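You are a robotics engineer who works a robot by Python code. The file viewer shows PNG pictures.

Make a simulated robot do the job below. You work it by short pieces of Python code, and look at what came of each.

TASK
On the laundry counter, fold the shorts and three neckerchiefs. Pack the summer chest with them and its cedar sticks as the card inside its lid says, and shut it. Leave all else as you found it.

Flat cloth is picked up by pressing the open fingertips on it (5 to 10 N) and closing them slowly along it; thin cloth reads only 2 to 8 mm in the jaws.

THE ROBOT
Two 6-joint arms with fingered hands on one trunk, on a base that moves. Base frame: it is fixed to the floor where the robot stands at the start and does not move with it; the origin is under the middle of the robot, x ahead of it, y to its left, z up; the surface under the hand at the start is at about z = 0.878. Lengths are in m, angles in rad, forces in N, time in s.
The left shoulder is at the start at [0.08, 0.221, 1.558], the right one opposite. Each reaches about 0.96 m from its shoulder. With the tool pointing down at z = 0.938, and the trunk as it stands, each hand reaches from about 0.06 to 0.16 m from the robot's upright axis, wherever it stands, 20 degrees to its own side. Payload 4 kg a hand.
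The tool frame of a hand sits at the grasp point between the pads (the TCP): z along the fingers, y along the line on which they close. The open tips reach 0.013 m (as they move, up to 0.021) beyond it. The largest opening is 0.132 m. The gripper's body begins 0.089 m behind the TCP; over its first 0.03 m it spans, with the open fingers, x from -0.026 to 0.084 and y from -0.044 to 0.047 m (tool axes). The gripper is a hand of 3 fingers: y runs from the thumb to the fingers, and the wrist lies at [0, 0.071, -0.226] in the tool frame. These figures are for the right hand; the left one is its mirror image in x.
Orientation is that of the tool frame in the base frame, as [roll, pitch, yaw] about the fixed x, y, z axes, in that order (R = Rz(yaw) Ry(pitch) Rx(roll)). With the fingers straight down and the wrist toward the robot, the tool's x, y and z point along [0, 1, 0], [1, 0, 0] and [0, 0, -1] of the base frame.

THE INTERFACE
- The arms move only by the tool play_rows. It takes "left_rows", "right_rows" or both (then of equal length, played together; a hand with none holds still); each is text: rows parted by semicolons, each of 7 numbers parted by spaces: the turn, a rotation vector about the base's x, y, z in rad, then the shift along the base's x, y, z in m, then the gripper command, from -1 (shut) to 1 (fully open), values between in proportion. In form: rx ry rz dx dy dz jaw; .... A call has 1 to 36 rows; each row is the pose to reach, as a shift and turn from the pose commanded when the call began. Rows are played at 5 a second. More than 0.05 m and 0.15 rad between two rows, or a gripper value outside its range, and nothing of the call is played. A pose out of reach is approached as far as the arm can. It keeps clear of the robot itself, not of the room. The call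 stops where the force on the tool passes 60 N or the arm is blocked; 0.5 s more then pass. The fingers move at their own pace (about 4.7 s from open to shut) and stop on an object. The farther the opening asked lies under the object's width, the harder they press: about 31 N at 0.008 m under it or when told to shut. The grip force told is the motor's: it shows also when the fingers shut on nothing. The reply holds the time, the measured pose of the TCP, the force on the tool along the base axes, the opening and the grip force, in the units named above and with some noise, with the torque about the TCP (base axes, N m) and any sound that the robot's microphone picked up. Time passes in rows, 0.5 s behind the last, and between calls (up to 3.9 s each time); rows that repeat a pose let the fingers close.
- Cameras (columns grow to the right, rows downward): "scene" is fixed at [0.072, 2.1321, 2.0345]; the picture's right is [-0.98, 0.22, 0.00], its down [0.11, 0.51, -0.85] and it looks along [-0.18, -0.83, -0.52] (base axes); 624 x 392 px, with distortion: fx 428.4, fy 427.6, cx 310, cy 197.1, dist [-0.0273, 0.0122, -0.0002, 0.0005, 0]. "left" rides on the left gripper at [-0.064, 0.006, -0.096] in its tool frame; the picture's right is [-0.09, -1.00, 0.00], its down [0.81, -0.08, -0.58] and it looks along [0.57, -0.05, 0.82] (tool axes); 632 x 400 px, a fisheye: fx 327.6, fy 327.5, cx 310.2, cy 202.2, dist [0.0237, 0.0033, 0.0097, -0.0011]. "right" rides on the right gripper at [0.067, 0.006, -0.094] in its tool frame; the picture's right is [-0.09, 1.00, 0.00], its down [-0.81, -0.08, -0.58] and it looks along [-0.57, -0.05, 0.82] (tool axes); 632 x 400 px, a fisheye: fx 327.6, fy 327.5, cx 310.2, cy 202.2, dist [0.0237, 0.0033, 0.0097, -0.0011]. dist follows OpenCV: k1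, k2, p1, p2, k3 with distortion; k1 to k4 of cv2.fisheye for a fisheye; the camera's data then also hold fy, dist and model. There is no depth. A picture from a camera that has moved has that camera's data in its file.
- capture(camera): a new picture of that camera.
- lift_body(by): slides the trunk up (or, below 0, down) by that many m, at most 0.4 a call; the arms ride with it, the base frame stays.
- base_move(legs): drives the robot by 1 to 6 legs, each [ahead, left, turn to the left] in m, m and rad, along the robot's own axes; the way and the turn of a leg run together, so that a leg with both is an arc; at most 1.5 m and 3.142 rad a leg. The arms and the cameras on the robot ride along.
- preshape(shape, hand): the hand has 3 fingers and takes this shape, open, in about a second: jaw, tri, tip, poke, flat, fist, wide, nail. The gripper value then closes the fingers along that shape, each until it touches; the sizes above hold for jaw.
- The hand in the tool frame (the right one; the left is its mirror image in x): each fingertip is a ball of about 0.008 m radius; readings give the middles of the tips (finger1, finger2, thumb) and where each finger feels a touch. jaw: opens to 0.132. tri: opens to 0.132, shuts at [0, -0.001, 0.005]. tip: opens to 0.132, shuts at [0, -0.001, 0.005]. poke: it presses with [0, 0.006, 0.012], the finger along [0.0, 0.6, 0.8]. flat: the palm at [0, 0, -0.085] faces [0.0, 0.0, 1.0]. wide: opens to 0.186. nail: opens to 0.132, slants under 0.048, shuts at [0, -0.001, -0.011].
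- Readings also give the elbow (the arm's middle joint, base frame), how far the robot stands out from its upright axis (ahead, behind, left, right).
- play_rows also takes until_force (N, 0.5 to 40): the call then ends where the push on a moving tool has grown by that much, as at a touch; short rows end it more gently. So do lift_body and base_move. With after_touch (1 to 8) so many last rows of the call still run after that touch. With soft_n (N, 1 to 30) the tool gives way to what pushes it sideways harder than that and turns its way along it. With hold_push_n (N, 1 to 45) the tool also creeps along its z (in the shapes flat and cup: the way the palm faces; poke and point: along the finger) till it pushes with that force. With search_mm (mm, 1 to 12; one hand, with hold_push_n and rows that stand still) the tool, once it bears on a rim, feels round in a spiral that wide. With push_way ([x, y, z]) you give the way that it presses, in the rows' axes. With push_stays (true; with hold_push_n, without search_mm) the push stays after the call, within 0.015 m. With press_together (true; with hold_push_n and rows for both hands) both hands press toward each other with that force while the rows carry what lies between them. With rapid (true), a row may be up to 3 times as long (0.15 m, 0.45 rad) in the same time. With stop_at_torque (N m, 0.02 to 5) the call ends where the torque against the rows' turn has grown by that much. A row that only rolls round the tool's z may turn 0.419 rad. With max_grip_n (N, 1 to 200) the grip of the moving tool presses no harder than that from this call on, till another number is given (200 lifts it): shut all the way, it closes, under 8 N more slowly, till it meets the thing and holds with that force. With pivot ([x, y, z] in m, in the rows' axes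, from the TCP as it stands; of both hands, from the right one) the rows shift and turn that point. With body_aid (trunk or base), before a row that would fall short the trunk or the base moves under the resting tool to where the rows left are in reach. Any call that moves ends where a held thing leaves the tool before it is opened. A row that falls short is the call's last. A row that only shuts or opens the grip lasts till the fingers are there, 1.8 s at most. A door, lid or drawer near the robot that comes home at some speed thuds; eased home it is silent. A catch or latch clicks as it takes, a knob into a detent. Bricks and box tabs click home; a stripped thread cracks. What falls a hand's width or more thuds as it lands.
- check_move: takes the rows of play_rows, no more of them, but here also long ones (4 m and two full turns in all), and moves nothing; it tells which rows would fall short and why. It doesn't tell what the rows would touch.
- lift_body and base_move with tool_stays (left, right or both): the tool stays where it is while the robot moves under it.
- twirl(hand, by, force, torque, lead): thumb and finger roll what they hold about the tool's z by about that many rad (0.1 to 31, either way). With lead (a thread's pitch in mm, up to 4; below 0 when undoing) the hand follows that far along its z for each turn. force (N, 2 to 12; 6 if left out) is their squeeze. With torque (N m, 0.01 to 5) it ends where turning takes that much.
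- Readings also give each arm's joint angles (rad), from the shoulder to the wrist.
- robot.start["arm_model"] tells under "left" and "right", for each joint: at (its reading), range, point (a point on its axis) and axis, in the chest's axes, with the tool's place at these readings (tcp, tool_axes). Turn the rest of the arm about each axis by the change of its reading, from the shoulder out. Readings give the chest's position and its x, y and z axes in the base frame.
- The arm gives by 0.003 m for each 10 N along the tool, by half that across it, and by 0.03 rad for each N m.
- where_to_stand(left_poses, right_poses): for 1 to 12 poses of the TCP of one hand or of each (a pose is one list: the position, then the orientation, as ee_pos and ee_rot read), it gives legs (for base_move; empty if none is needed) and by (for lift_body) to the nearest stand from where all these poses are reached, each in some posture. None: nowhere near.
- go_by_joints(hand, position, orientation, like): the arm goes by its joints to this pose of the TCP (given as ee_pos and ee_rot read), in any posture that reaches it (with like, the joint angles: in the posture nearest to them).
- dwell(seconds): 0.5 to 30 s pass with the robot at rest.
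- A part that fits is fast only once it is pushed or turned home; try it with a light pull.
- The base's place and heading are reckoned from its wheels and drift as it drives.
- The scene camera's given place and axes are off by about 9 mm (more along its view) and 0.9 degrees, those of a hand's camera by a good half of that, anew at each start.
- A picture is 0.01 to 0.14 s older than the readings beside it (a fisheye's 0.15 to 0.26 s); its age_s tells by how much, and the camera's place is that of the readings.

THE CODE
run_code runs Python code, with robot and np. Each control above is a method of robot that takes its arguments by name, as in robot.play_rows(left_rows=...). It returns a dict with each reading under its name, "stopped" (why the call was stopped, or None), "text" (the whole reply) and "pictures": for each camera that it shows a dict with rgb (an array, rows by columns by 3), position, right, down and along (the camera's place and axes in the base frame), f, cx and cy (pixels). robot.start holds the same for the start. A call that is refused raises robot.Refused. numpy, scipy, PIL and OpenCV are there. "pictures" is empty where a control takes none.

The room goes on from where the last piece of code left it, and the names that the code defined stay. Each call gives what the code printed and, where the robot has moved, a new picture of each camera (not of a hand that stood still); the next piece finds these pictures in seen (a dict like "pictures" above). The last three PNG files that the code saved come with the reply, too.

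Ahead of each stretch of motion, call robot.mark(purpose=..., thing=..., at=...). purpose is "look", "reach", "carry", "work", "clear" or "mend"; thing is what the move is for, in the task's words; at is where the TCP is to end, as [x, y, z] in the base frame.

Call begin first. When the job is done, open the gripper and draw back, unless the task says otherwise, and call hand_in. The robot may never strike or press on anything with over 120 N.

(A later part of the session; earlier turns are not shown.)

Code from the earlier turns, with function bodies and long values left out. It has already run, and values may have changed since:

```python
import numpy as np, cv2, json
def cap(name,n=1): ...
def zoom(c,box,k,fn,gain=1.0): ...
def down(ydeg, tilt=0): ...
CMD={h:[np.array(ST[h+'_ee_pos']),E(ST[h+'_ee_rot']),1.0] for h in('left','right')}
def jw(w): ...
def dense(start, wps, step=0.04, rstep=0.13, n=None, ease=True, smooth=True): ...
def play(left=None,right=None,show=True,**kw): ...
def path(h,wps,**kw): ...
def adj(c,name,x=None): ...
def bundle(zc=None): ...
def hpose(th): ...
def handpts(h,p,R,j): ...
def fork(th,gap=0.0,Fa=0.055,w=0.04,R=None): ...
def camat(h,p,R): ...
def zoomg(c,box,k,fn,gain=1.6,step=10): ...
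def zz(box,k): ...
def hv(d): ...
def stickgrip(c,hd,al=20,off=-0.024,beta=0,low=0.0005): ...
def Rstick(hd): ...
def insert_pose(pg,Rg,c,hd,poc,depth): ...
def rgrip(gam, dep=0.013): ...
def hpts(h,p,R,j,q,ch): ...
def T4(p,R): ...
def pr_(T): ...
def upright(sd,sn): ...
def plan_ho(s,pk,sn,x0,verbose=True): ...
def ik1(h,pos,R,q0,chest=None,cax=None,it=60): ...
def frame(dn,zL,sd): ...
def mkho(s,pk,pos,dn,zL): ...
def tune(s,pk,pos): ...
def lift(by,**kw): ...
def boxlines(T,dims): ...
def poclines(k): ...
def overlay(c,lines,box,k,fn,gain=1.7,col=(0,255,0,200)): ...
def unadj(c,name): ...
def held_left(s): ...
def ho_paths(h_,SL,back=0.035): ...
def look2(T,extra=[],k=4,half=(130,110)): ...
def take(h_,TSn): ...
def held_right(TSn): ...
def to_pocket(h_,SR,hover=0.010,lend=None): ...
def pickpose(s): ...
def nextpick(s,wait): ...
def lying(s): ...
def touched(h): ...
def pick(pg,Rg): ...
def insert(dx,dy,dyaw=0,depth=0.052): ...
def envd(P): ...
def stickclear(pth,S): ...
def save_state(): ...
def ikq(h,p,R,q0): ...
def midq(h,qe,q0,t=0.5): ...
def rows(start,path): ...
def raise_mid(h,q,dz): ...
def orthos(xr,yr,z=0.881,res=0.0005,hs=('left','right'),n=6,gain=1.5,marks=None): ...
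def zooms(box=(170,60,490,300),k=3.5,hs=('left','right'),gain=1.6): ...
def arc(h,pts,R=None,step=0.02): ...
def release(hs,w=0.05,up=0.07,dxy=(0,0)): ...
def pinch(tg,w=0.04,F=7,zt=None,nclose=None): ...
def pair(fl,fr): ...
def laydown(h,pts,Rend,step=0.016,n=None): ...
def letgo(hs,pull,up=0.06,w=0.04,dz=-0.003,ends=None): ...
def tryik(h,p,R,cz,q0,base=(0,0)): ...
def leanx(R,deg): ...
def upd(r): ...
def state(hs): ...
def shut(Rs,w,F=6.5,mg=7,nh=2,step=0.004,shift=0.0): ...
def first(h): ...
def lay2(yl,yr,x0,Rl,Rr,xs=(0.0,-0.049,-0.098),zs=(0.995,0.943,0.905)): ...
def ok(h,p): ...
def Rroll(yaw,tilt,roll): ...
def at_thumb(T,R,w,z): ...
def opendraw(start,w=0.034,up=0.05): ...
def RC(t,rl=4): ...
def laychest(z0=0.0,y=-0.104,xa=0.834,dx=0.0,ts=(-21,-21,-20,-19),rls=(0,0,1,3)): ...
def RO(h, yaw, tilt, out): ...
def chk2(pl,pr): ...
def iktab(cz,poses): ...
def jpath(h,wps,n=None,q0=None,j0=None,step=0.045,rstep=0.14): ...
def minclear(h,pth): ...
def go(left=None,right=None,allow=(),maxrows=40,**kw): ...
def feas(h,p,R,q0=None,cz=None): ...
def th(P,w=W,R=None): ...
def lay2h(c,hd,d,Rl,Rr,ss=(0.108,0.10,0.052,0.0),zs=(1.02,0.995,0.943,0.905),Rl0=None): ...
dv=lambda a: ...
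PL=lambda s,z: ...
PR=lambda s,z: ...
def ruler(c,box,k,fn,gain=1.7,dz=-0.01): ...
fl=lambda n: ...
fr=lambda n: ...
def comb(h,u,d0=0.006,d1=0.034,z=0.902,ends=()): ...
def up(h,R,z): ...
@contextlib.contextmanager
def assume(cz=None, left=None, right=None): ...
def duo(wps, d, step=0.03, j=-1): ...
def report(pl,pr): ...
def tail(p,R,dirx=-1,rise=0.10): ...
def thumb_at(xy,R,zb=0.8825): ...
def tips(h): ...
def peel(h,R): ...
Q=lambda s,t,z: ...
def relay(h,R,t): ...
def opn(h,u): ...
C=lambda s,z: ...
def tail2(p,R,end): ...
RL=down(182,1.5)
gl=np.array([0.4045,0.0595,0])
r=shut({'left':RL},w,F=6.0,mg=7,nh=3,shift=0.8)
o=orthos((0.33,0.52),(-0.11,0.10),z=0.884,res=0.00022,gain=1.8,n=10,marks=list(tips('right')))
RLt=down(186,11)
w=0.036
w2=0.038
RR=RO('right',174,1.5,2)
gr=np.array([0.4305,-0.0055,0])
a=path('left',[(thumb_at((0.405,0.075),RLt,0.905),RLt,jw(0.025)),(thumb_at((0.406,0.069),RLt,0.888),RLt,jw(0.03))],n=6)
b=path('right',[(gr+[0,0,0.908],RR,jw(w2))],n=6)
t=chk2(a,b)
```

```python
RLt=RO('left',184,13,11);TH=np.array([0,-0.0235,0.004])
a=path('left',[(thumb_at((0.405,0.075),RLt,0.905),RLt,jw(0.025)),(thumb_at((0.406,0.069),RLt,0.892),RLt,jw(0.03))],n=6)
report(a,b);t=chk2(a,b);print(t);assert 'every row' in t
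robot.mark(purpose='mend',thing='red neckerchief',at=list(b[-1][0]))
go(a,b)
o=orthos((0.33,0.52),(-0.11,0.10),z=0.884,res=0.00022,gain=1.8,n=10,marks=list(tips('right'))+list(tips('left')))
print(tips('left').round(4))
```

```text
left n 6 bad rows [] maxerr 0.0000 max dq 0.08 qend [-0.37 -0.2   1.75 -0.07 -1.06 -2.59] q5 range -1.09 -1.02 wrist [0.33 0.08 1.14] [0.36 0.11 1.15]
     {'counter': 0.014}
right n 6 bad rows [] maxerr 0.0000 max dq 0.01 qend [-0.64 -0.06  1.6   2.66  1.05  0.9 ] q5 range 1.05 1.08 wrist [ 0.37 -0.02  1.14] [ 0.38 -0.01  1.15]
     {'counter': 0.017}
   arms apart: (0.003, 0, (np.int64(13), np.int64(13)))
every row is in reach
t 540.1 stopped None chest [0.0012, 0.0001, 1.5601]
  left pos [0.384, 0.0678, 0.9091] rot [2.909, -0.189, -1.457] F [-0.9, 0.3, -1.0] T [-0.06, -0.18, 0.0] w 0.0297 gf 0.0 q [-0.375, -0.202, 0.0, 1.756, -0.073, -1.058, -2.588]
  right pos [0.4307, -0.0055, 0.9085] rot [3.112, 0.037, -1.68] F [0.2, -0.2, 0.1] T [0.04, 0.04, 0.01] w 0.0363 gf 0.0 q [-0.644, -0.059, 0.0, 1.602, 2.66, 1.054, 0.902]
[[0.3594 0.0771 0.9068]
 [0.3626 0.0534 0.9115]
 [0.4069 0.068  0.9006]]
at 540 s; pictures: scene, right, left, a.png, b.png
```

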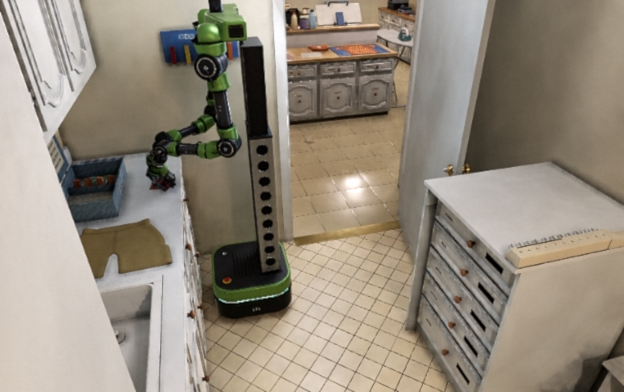

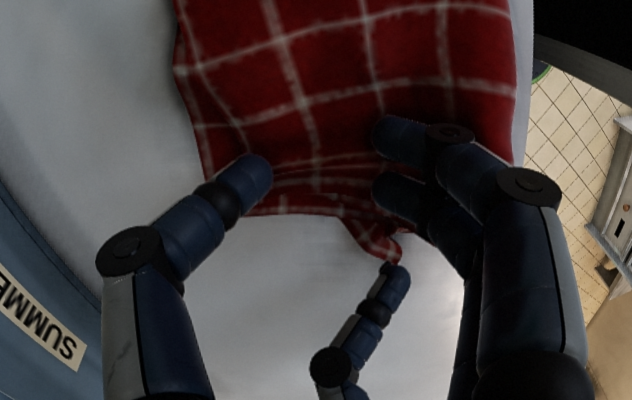

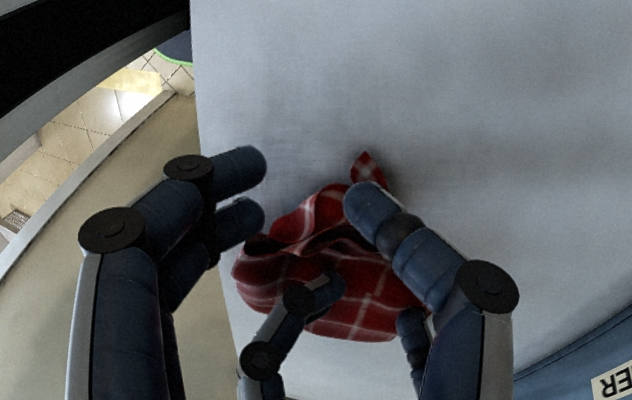

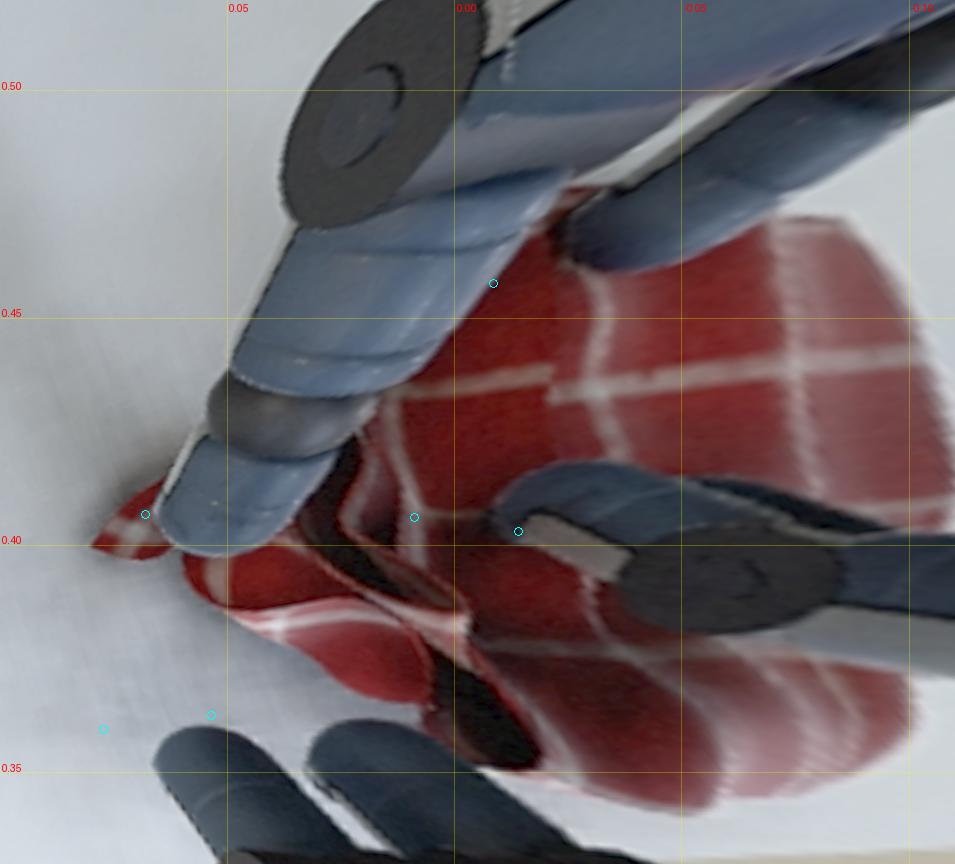

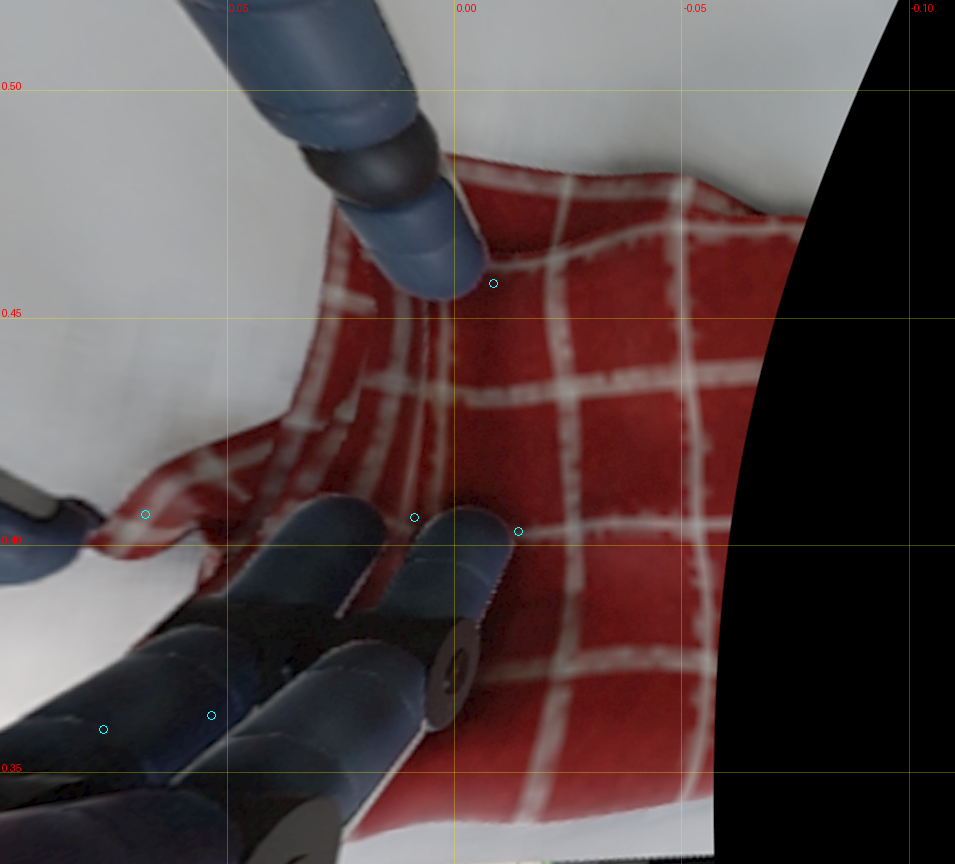

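```python
go(path('left',[(thumb_at((0.406,0.0675),RLt,0.8815),RLt,jw(0.03))],n=3),path('right',[(gr+[0,0,0.8965],RR,jw(w2))],n=3),show=False)
r=play([CMD['left']]*4,None,hold_push_n=4,push_stays=True)
r=shut({'right':RR},w2,F=5.0,mg=7,nh=3);assert not r['stopped']
b=first('right');b+=dense(b[-1],[(np.r_[CMD['right'][0][:2],0]+[-0.005,-0.03,0.945],RR,-1)],step=0.012)
go(None,b,max_grip_n=22,allow=('counter',))
o=zooms((100,20,560,400),2.3)
S=adj(cap('scene',16),'scene');zoom(S,(135,160,185,205),18,'c.png',1.4)
```

```text
t 542.3 stopped None chest [0.0009, 0.0003, 1.5601]
  left pos [0.3847, 0.0662, 0.8979] rot [2.916, -0.187, -1.456] F [0.7, 2.1, 4.1] T [-0.05, -0.29, 0.03] w 0.0301 gf 0.1 q [-0.384, -0.199, 0.0, 1.719, -0.084, -1.019, -2.573]
stopped: None
  right z [0.4299, -0.0051, 0.8923] F [0.0, 0.9, 3.2] w 0.0083 gf 7.0 [[0.0127, 0.0079, 0.0034], [-0.0108, 0.0078, 0.0035], [-0.0008, -0.0082, 0.0011]] {'right_mean force': [0.26, 0.09, 4.01]}
t 549.0 stopped None chest [0.0005, 0.0, 1.56]
  right pos [0.4253, -0.0351, 0.944] rot [3.121, 0.037, -1.673] F [0.0, 0.4, -0.1] T [-0.09, 0.0, -0.02] w 0.0064 gf 22.3 q [-0.585, -0.127, 0.0, 1.773, 2.71, 1.11, 0.785]
at 550 s; pictures: scene, right, left, a.png, b.png, c.png
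```

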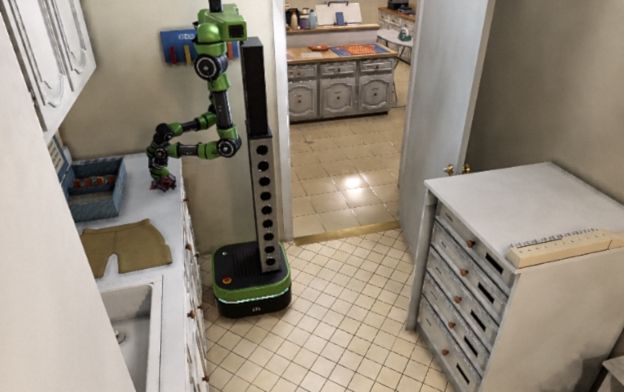

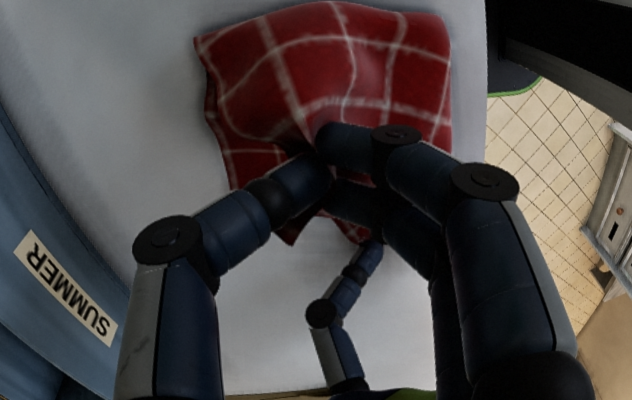

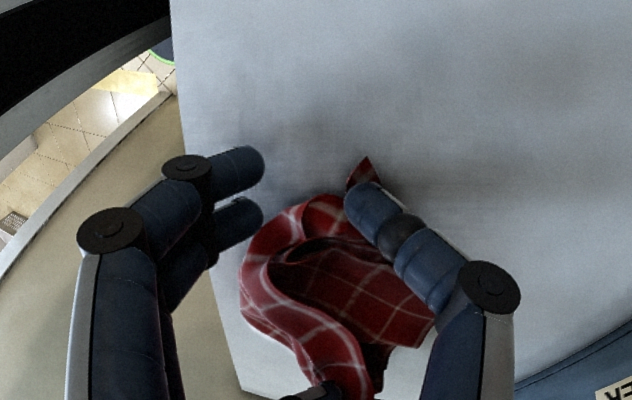

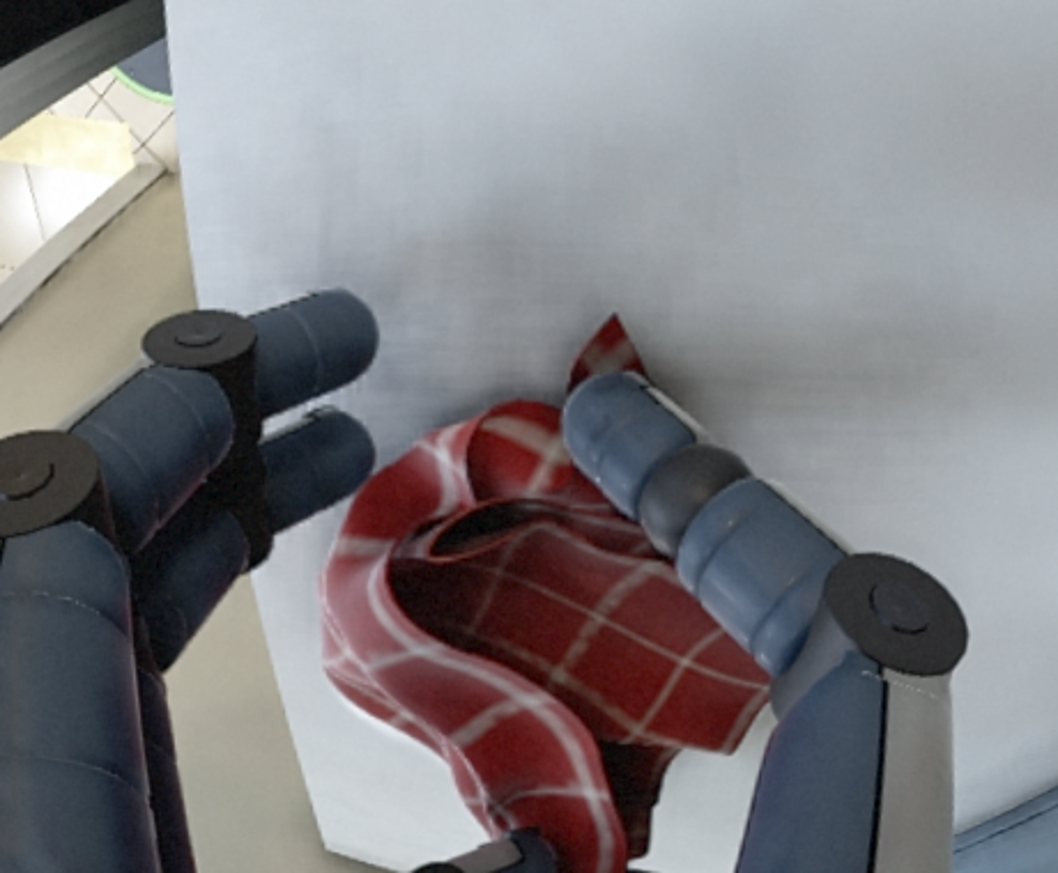

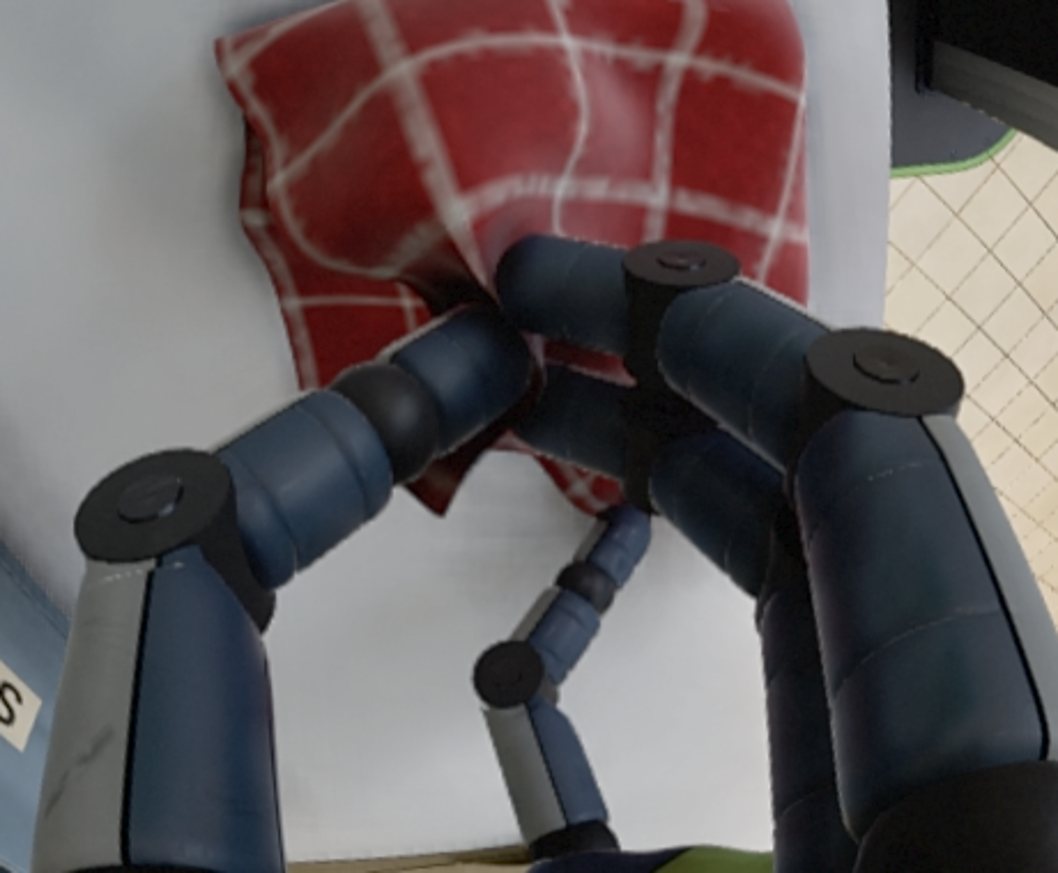

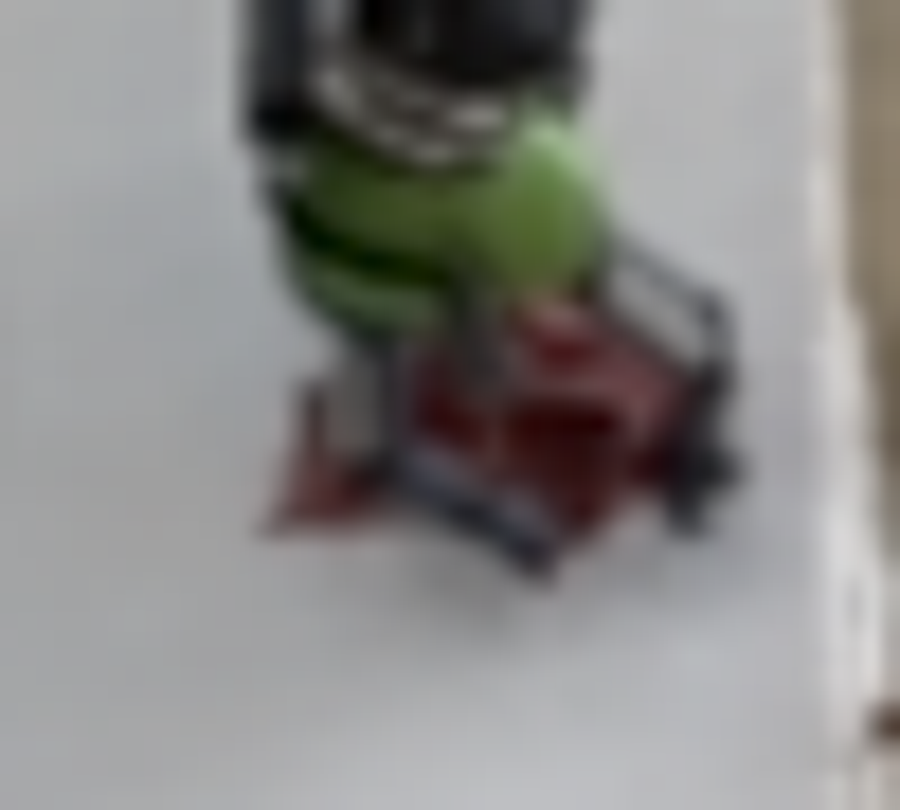

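```python
w=0.038;RL=RO('left',174,1.5,3);gl=np.array([0.447,-0.012,0])
p=CMD['left'][0]
a=path('left',[(p+[0,0.004,0.03],RLt,jw(0.034)),(gl+[0,0.03,0.94],RL,jw(w)),(gl+[0,0,0.915],RL,jw(w))],n=10)
b=path('right',[([0.405,-0.10,0.948],RO('right',166,1.5,2),-1)],n=7)
report(a,b);t=chk2(a,b+[b[-1]]*3);print(t);assert 'every row' in t
robot.mark(purpose='mend',thing='red neckerchief',at=list(a[-1][0]))
go(a,b)
o=orthos((0.33,0.52),(-0.13,0.09),z=0.883,res=0.00022,gain=1.8,n=10,marks=list(tips('left')))
```

```text
left n 10 bad rows [] maxerr 0.0002 max dq 0.07 qend [-0.61 -0.02  1.58 -0.33 -0.96 -2.51] q5 range -1.11 -0.96 wrist [0.36 0.01 1.14] [0.39 0.11 1.17]
     {'counter': 0.014}
right n 7 bad rows [] maxerr 0.0002 max dq 0.02 qend [-0.46 -0.24  1.89  2.71  1.13  0.8 ] q5 range 1.12 1.13 wrist [ 0.34 -0.09  1.17] [ 0.36 -0.04  1.18]
     {}
   arms apart: (0.009, 9, (np.int64(13), np.int64(13)))
every row is in reach
t 556.6 stopped None chest [0.0011, -0.0003, 1.5601]
  left pos [0.446, -0.0122, 0.9134] rot [3.107, -0.052, -1.672] F [-0.1, 0.5, -2.3] T [-0.08, -0.12, -0.05] w 0.0368 gf 0.0 q [-0.614, -0.019, 0.0, 1.574, -0.33, -0.967, -2.503]
  right pos [0.4053, -0.1002, 0.9462] rot [3.117, 0.035, -1.811] F [0.3, 0.6, 0.2] T [-0.11, 0.06, 0.0] w 0.0064 gf 22.0 q [-0.461, -0.246, 0.0, 1.888, 2.704, 1.115, 0.801]
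at 557 s; pictures: scene, right, left, a.png, b.png
```

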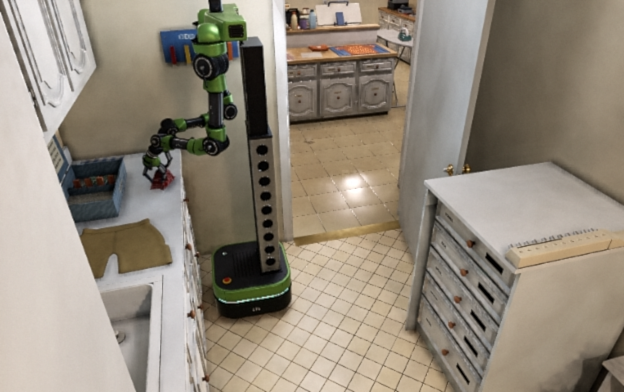

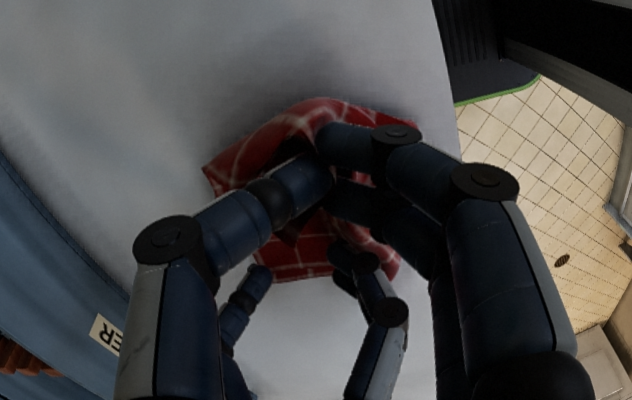

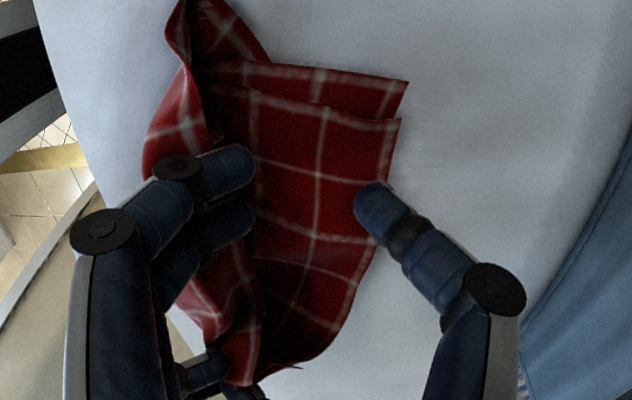

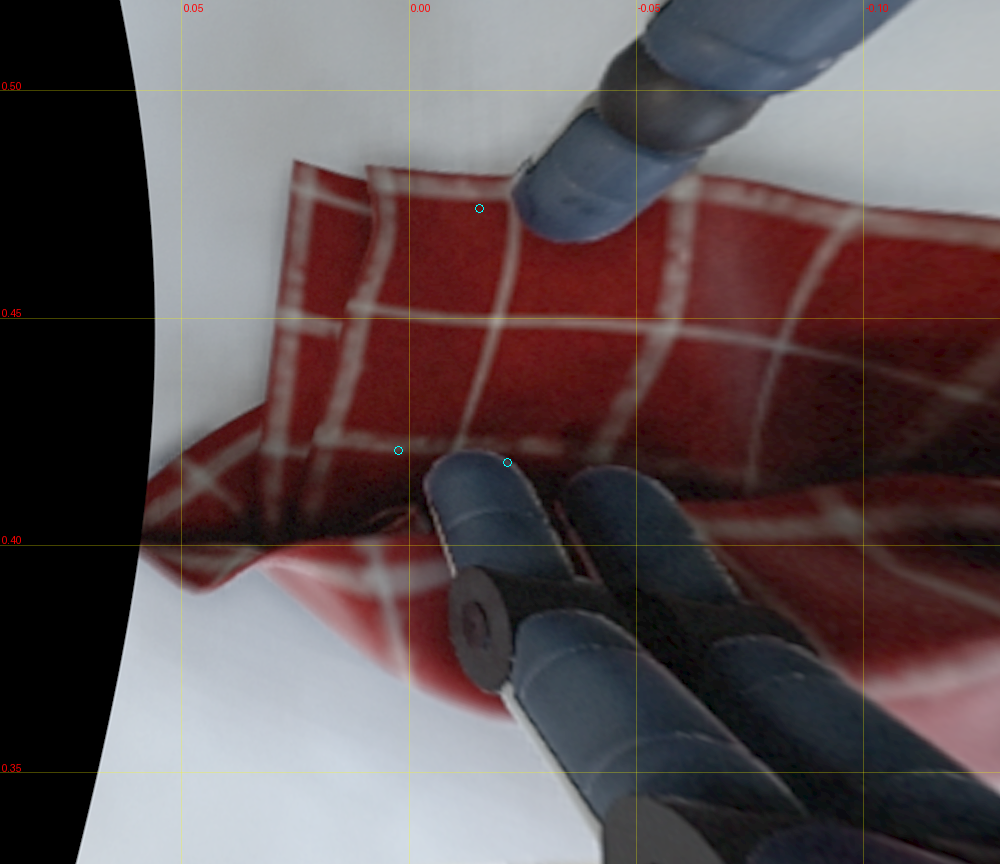

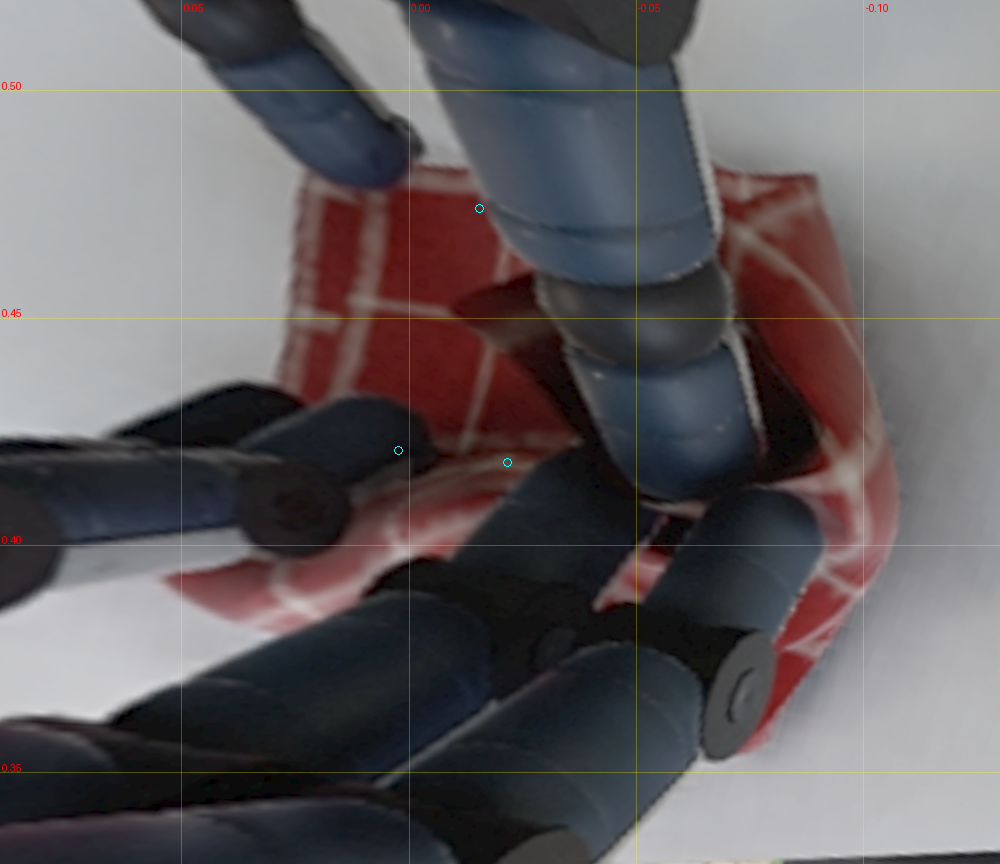

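```python
w=0.036;gl=np.array([0.4505,-0.0085,0])
go(path('left',[(gl+[0,0,0.906],RL,jw(w)),(gl+[0,0,0.8955],RL,jw(w))],n=4),path('right',[([0.385,-0.105,0.952],CMD['right'][1],-1)],n=4),show=False)
r=shut({'left':RL},w,F=5.0,mg=7,nh=3);assert not r['stopped']
a=first('left');a+=dense(a[-1],[(np.r_[CMD['left'][0][:2],0]+[-0.012,0.008,0.925],RL,-1),([0.405,0.035,0.962],RO('left',186,1.5,3),-1)],step=0.012)
go(a,None,max_grip_n=22,allow=('counter',))
o=zooms((100,20,560,400),2.3)
S=adj(cap('scene',16),'scene');zoom(S,(135,160,185,205),18,'c.png',1.4)
```

```text
stopped: None
  left z [0.4495, -0.0095, 0.8926] F [-1.3, -0.1, 4.6] w 0.012 gf 6.9 [[-0.0119, 0.0133, 0.0036], [0.0126, 0.01, 0.0042], [-0.0002, -0.0093, 0.0017]] {'left_mean force': [-0.55, 0.5, 4.36]}
t 569.0 stopped None chest [0.0007, -0.0, 1.5601]
  left pos [0.4047, 0.0352, 0.9594] rot [3.117, -0.058, -1.47] F [0.3, -0.3, -2.9] T [-0.03, -0.09, -0.07] w 0.0083 gf 22.2 q [-0.607, -0.18, 0.0, 1.868, -0.421, -1.148, -2.346]
at 570 s; pictures: scene, right, left, a.png, b.png, c.png
```

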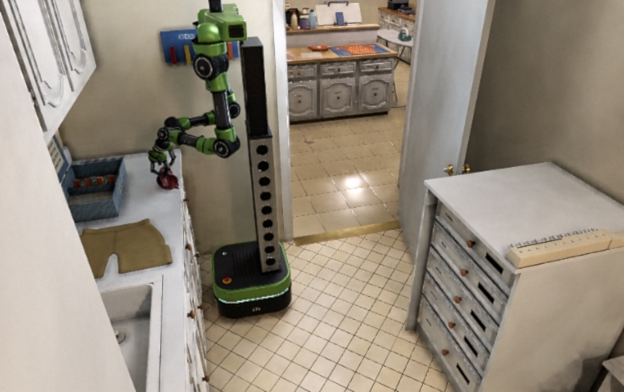

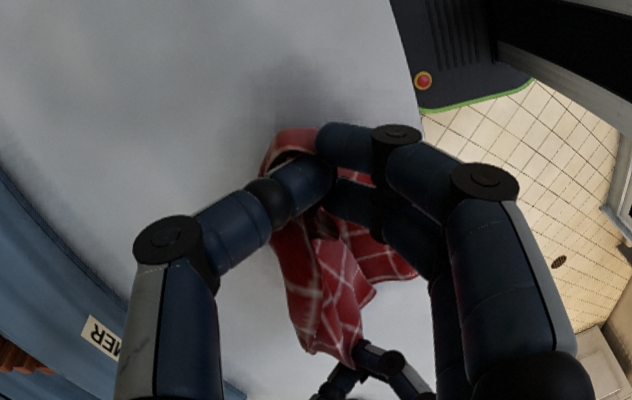

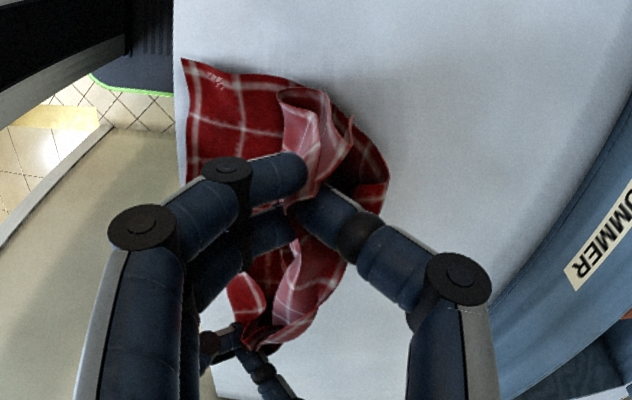

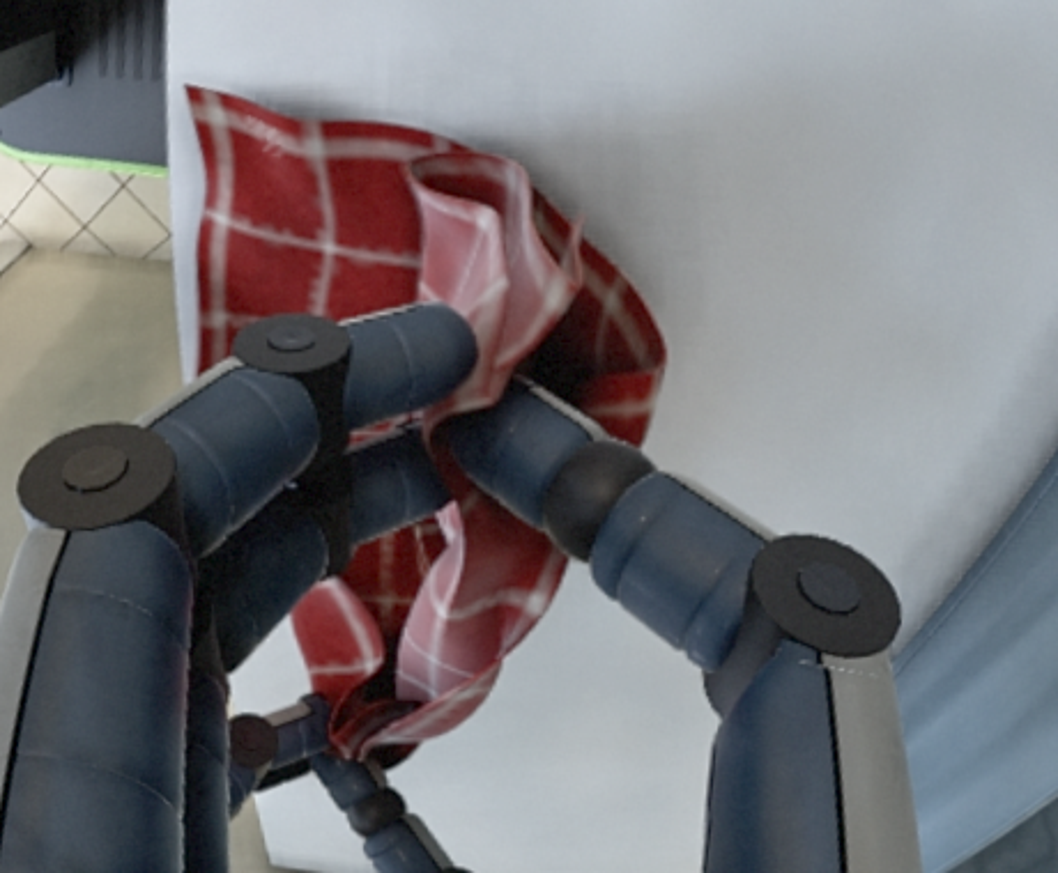

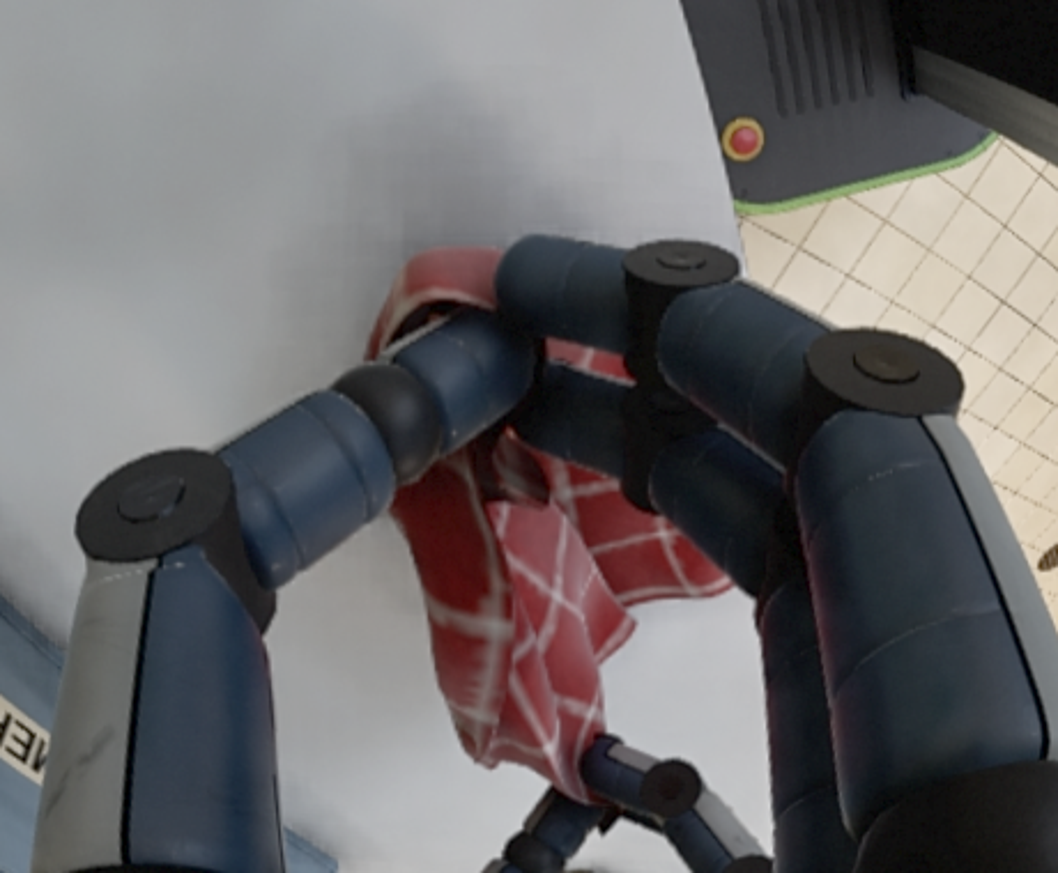

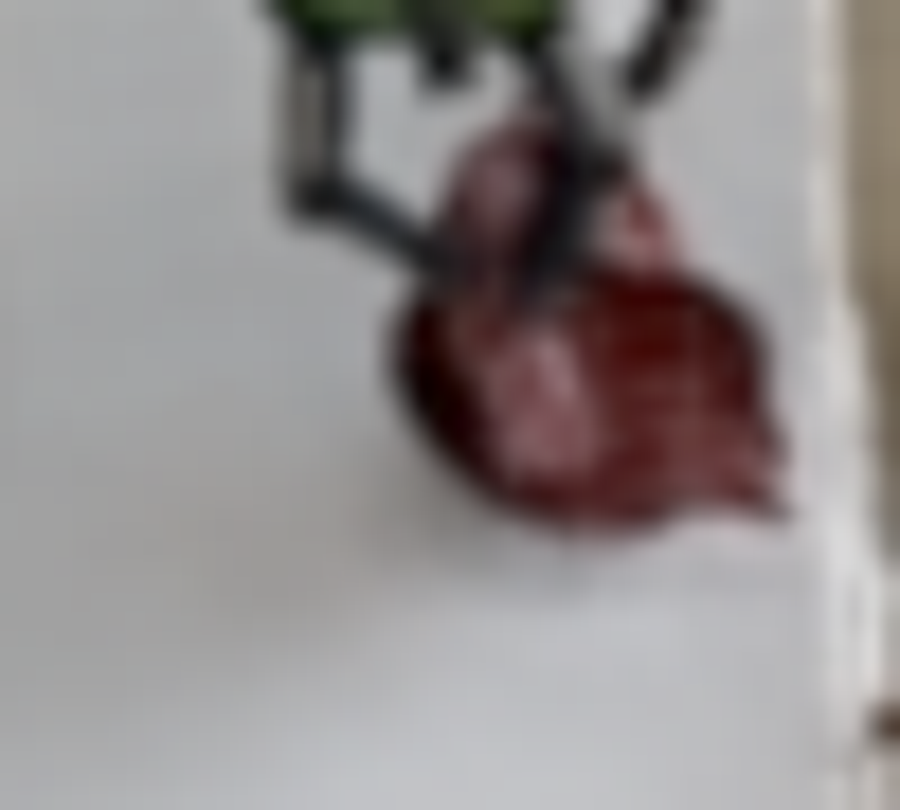

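```python
RLa=down(180,-2)
a=path('left',[([0.47,0.02,0.965],RLa,-1),([0.535,0.012,0.935],RLa,-1),([0.552,0.008,0.912],RLa,-1)],step=0.016)
b=path('right',[([0.415,-0.12,0.95],RO('right',145,1.5,2),-1),([0.43,-0.135,0.945],RO('right',128,1.5,2),-1)],n=len(a))
report(a,b);t=chk2(a,b);print(t);assert 'every row' in t
robot.mark(purpose='mend',thing='red neckerchief',at=list(a[-1][0]))
go(a,b)
o=orthos((0.31,0.60),(-0.18,0.12),z=0.883,res=0.0003,gain=1.8,n=8)
S=adj(cap('scene',16),'scene');zoom(S,(125,160,185,205),16,'c.png',1.4)
```

```text
left n 12 bad rows [] maxerr 0.0002 max dq 0.08 qend [-0.49  0.2   1.3  -0.43 -0.87 -2.48] q5 range -1.16 -0.87 wrist [0.35 0.01 1.14] [0.47 0.04 1.19]
     {'counter': 0.021, 'chest': 0.021}
right n 12 bad rows [] maxerr 0.0001 max dq 0.05 qend [-0.41 -0.13  1.78  2.5   1.45  1.34] q5 range 1.15 1.45 wrist [ 0.32 -0.1   1.17] [ 0.38 -0.09  1.18]
     {}
   arms apart: (0.015, 4, (np.int64(13), np.int64(13)))
every row is in reach
t 577.0 stopped None chest [0.0013, -0.0002, 1.5601]
  left pos [0.5482, 0.0011, 0.9111] rot [-3.11, -0.017, -1.577] F [-16.1, -20.2, 3.0] T [-0.15, -0.12, -0.09] w 0.0057 gf 22.0 q [-0.504, 0.187, 0.0, 1.307, -0.417, -0.867, -2.466]
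  right pos [0.4367, -0.1284, 0.944] rot [3.115, 0.051, -2.468] F [15.1, 20.4, -4.4] T [0.12, -0.12, 0.33] w 0.0055 gf 22.3 q [-0.419, -0.124, 0.0, 1.772, 2.499, 1.433, 1.353]
at 578 s; pictures: scene, right, left, a.png, b.png, c.png
```

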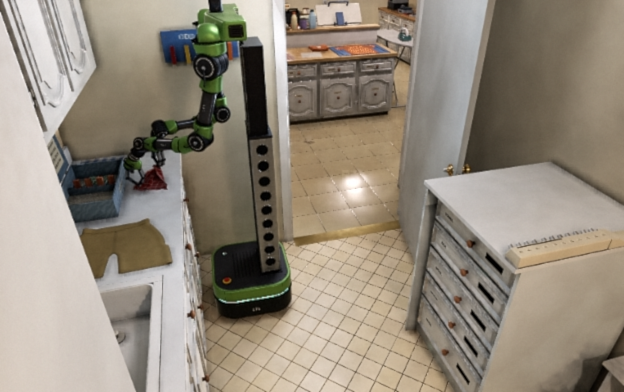

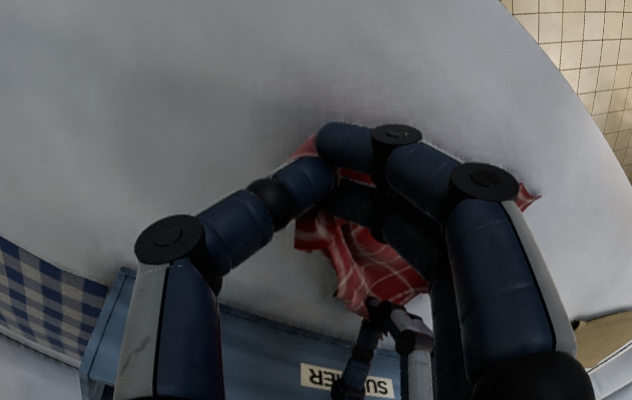

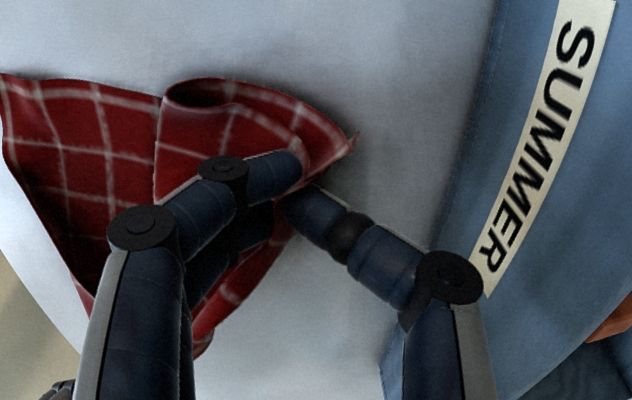

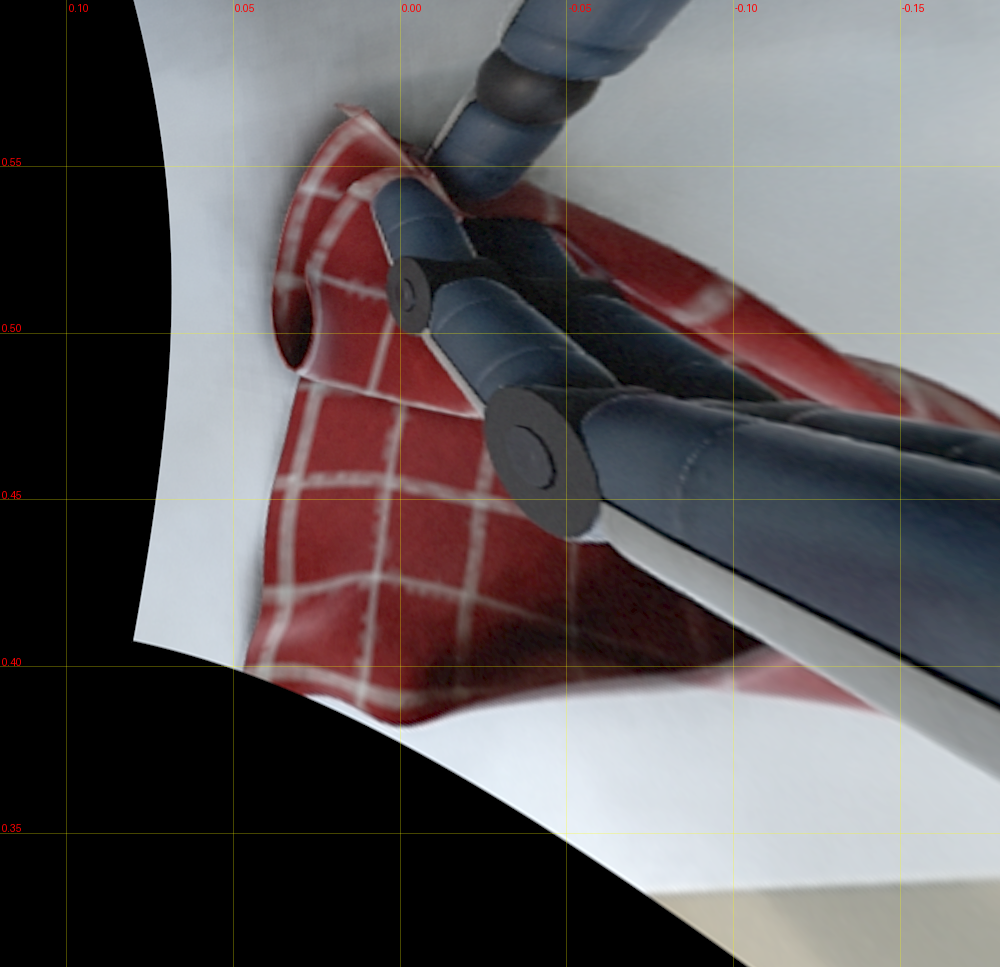

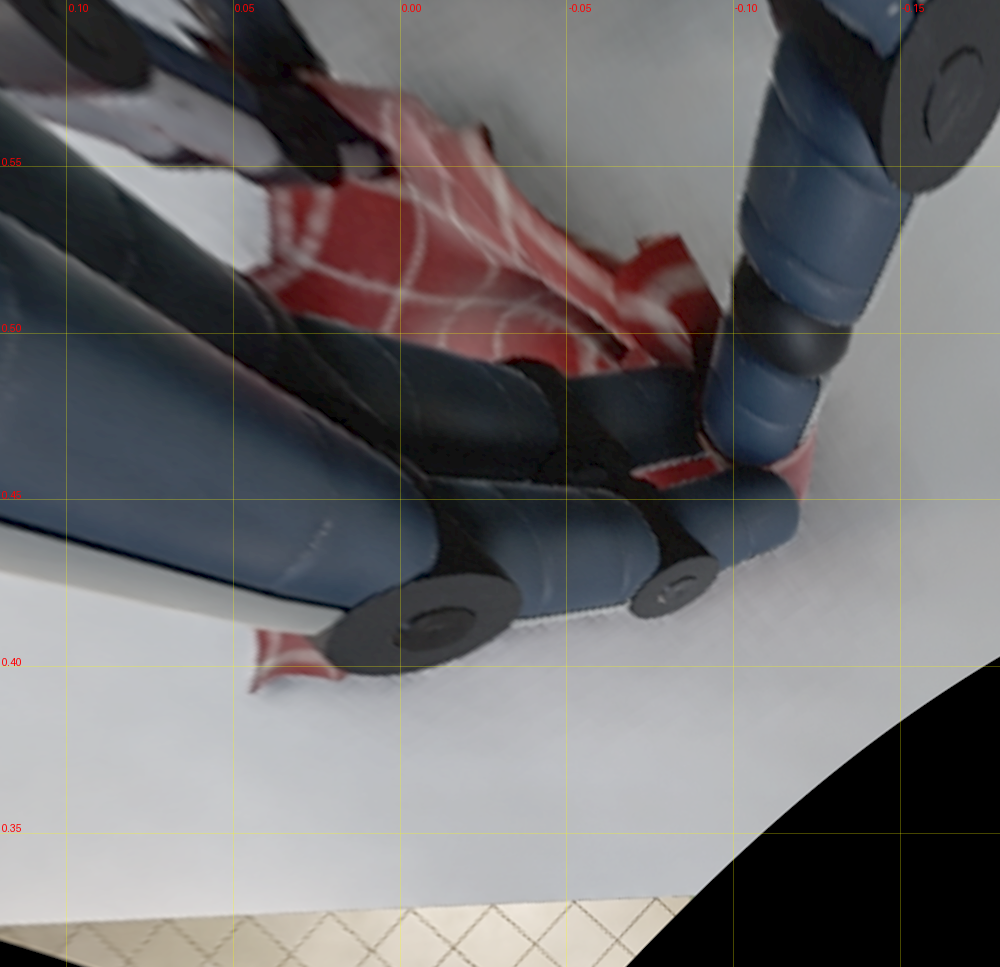

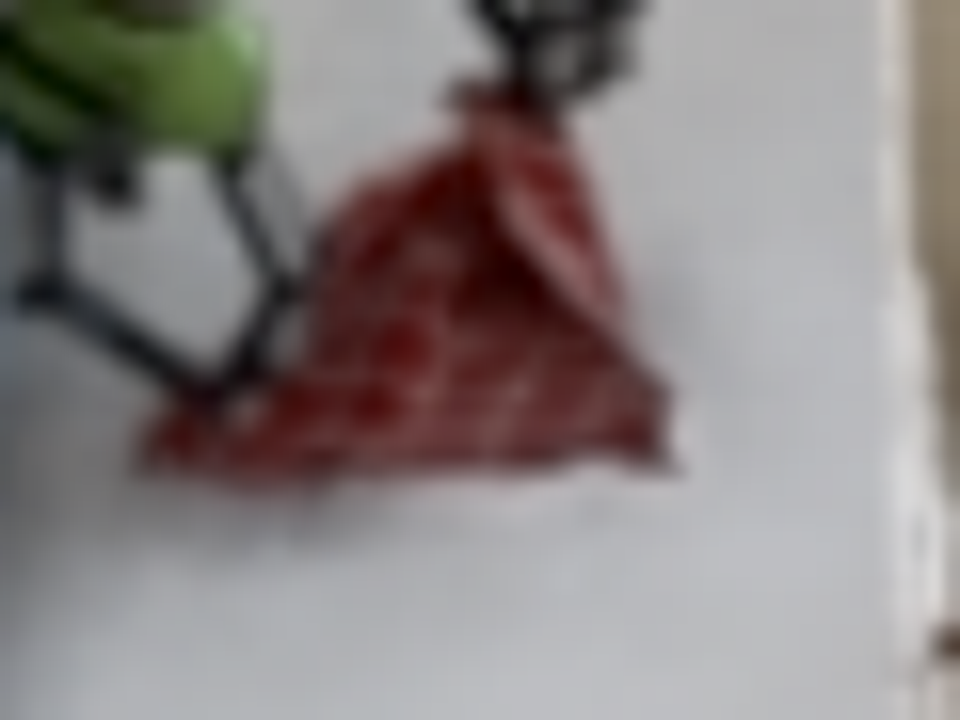

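```python
p,R,_=CMD['left'];p=p+[-0.012,-0.016,0]
a=[(p+[0.006,0.008,0],R,-1),(p,R,-1),(p,R,jw(0.014)),(p,R,jw(0.022)),(p+[0,0,0.003],R,jw(0.03)),(p+[0,0,0.015],R,jw(0.036))]
w=0.036;RL=down(176,1.5);gl=np.array([0.4245,0.0225,0])
a+=dense(a[-1],[(p+[-0.01,0.005,0.045],R,jw(w)),(gl+[0.015,0,0.95],RL,jw(w)),(gl+[0,0,0.912],RL,jw(w))],step=0.03)
report(a,[CMD['right']])
robot.mark(purpose='mend',thing='red neckerchief',at=list(a[-1][0]))
go(a,None)
o=orthos((0.33,0.60),(-0.17,0.09),z=0.882,res=0.00028,gain=1.8,n=8,marks=list(tips('left')))
S=adj(cap('scene',16),'scene');zoom(S,(125,160,185,205),16,'c.png',1.4)
```

```text
left n 13 bad rows [] maxerr 0.0001 max dq 0.09 qend [-0.6  -0.1   1.66 -0.39 -0.99 -2.49] q5 range -1.09 -0.88 wrist [ 0.36 -0.01  1.13] [0.47 0.03 1.18]
     {'counter': 0.02, 'chest': 0.024}
right n 1 bad rows [] maxerr 0.0001 max dq 0.02 qend [-0.41 -0.13  1.78  2.5   1.45  1.34] q5 range 1.45 1.45 wrist [ 0.38 -0.09  1.17] [ 0.38 -0.09  1.17]
     {}
   arms apart: (0.003, 8, (np.int64(13), np.int64(13)))
t 581.4 stopped None chest [0.0011, -0.0001, 1.5601]
  left pos [0.4236, 0.023, 0.909] rot [3.115, -0.002, -1.646] F [0.5, -0.6, -1.7] T [0.11, -0.02, -0.03] w 0.0338 gf 0.0 q [-0.604, -0.108, 0.0, 1.653, -0.387, -0.979, -2.487]
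at 583 s; pictures: scene, right, left, a.png, b.png, c.png
```

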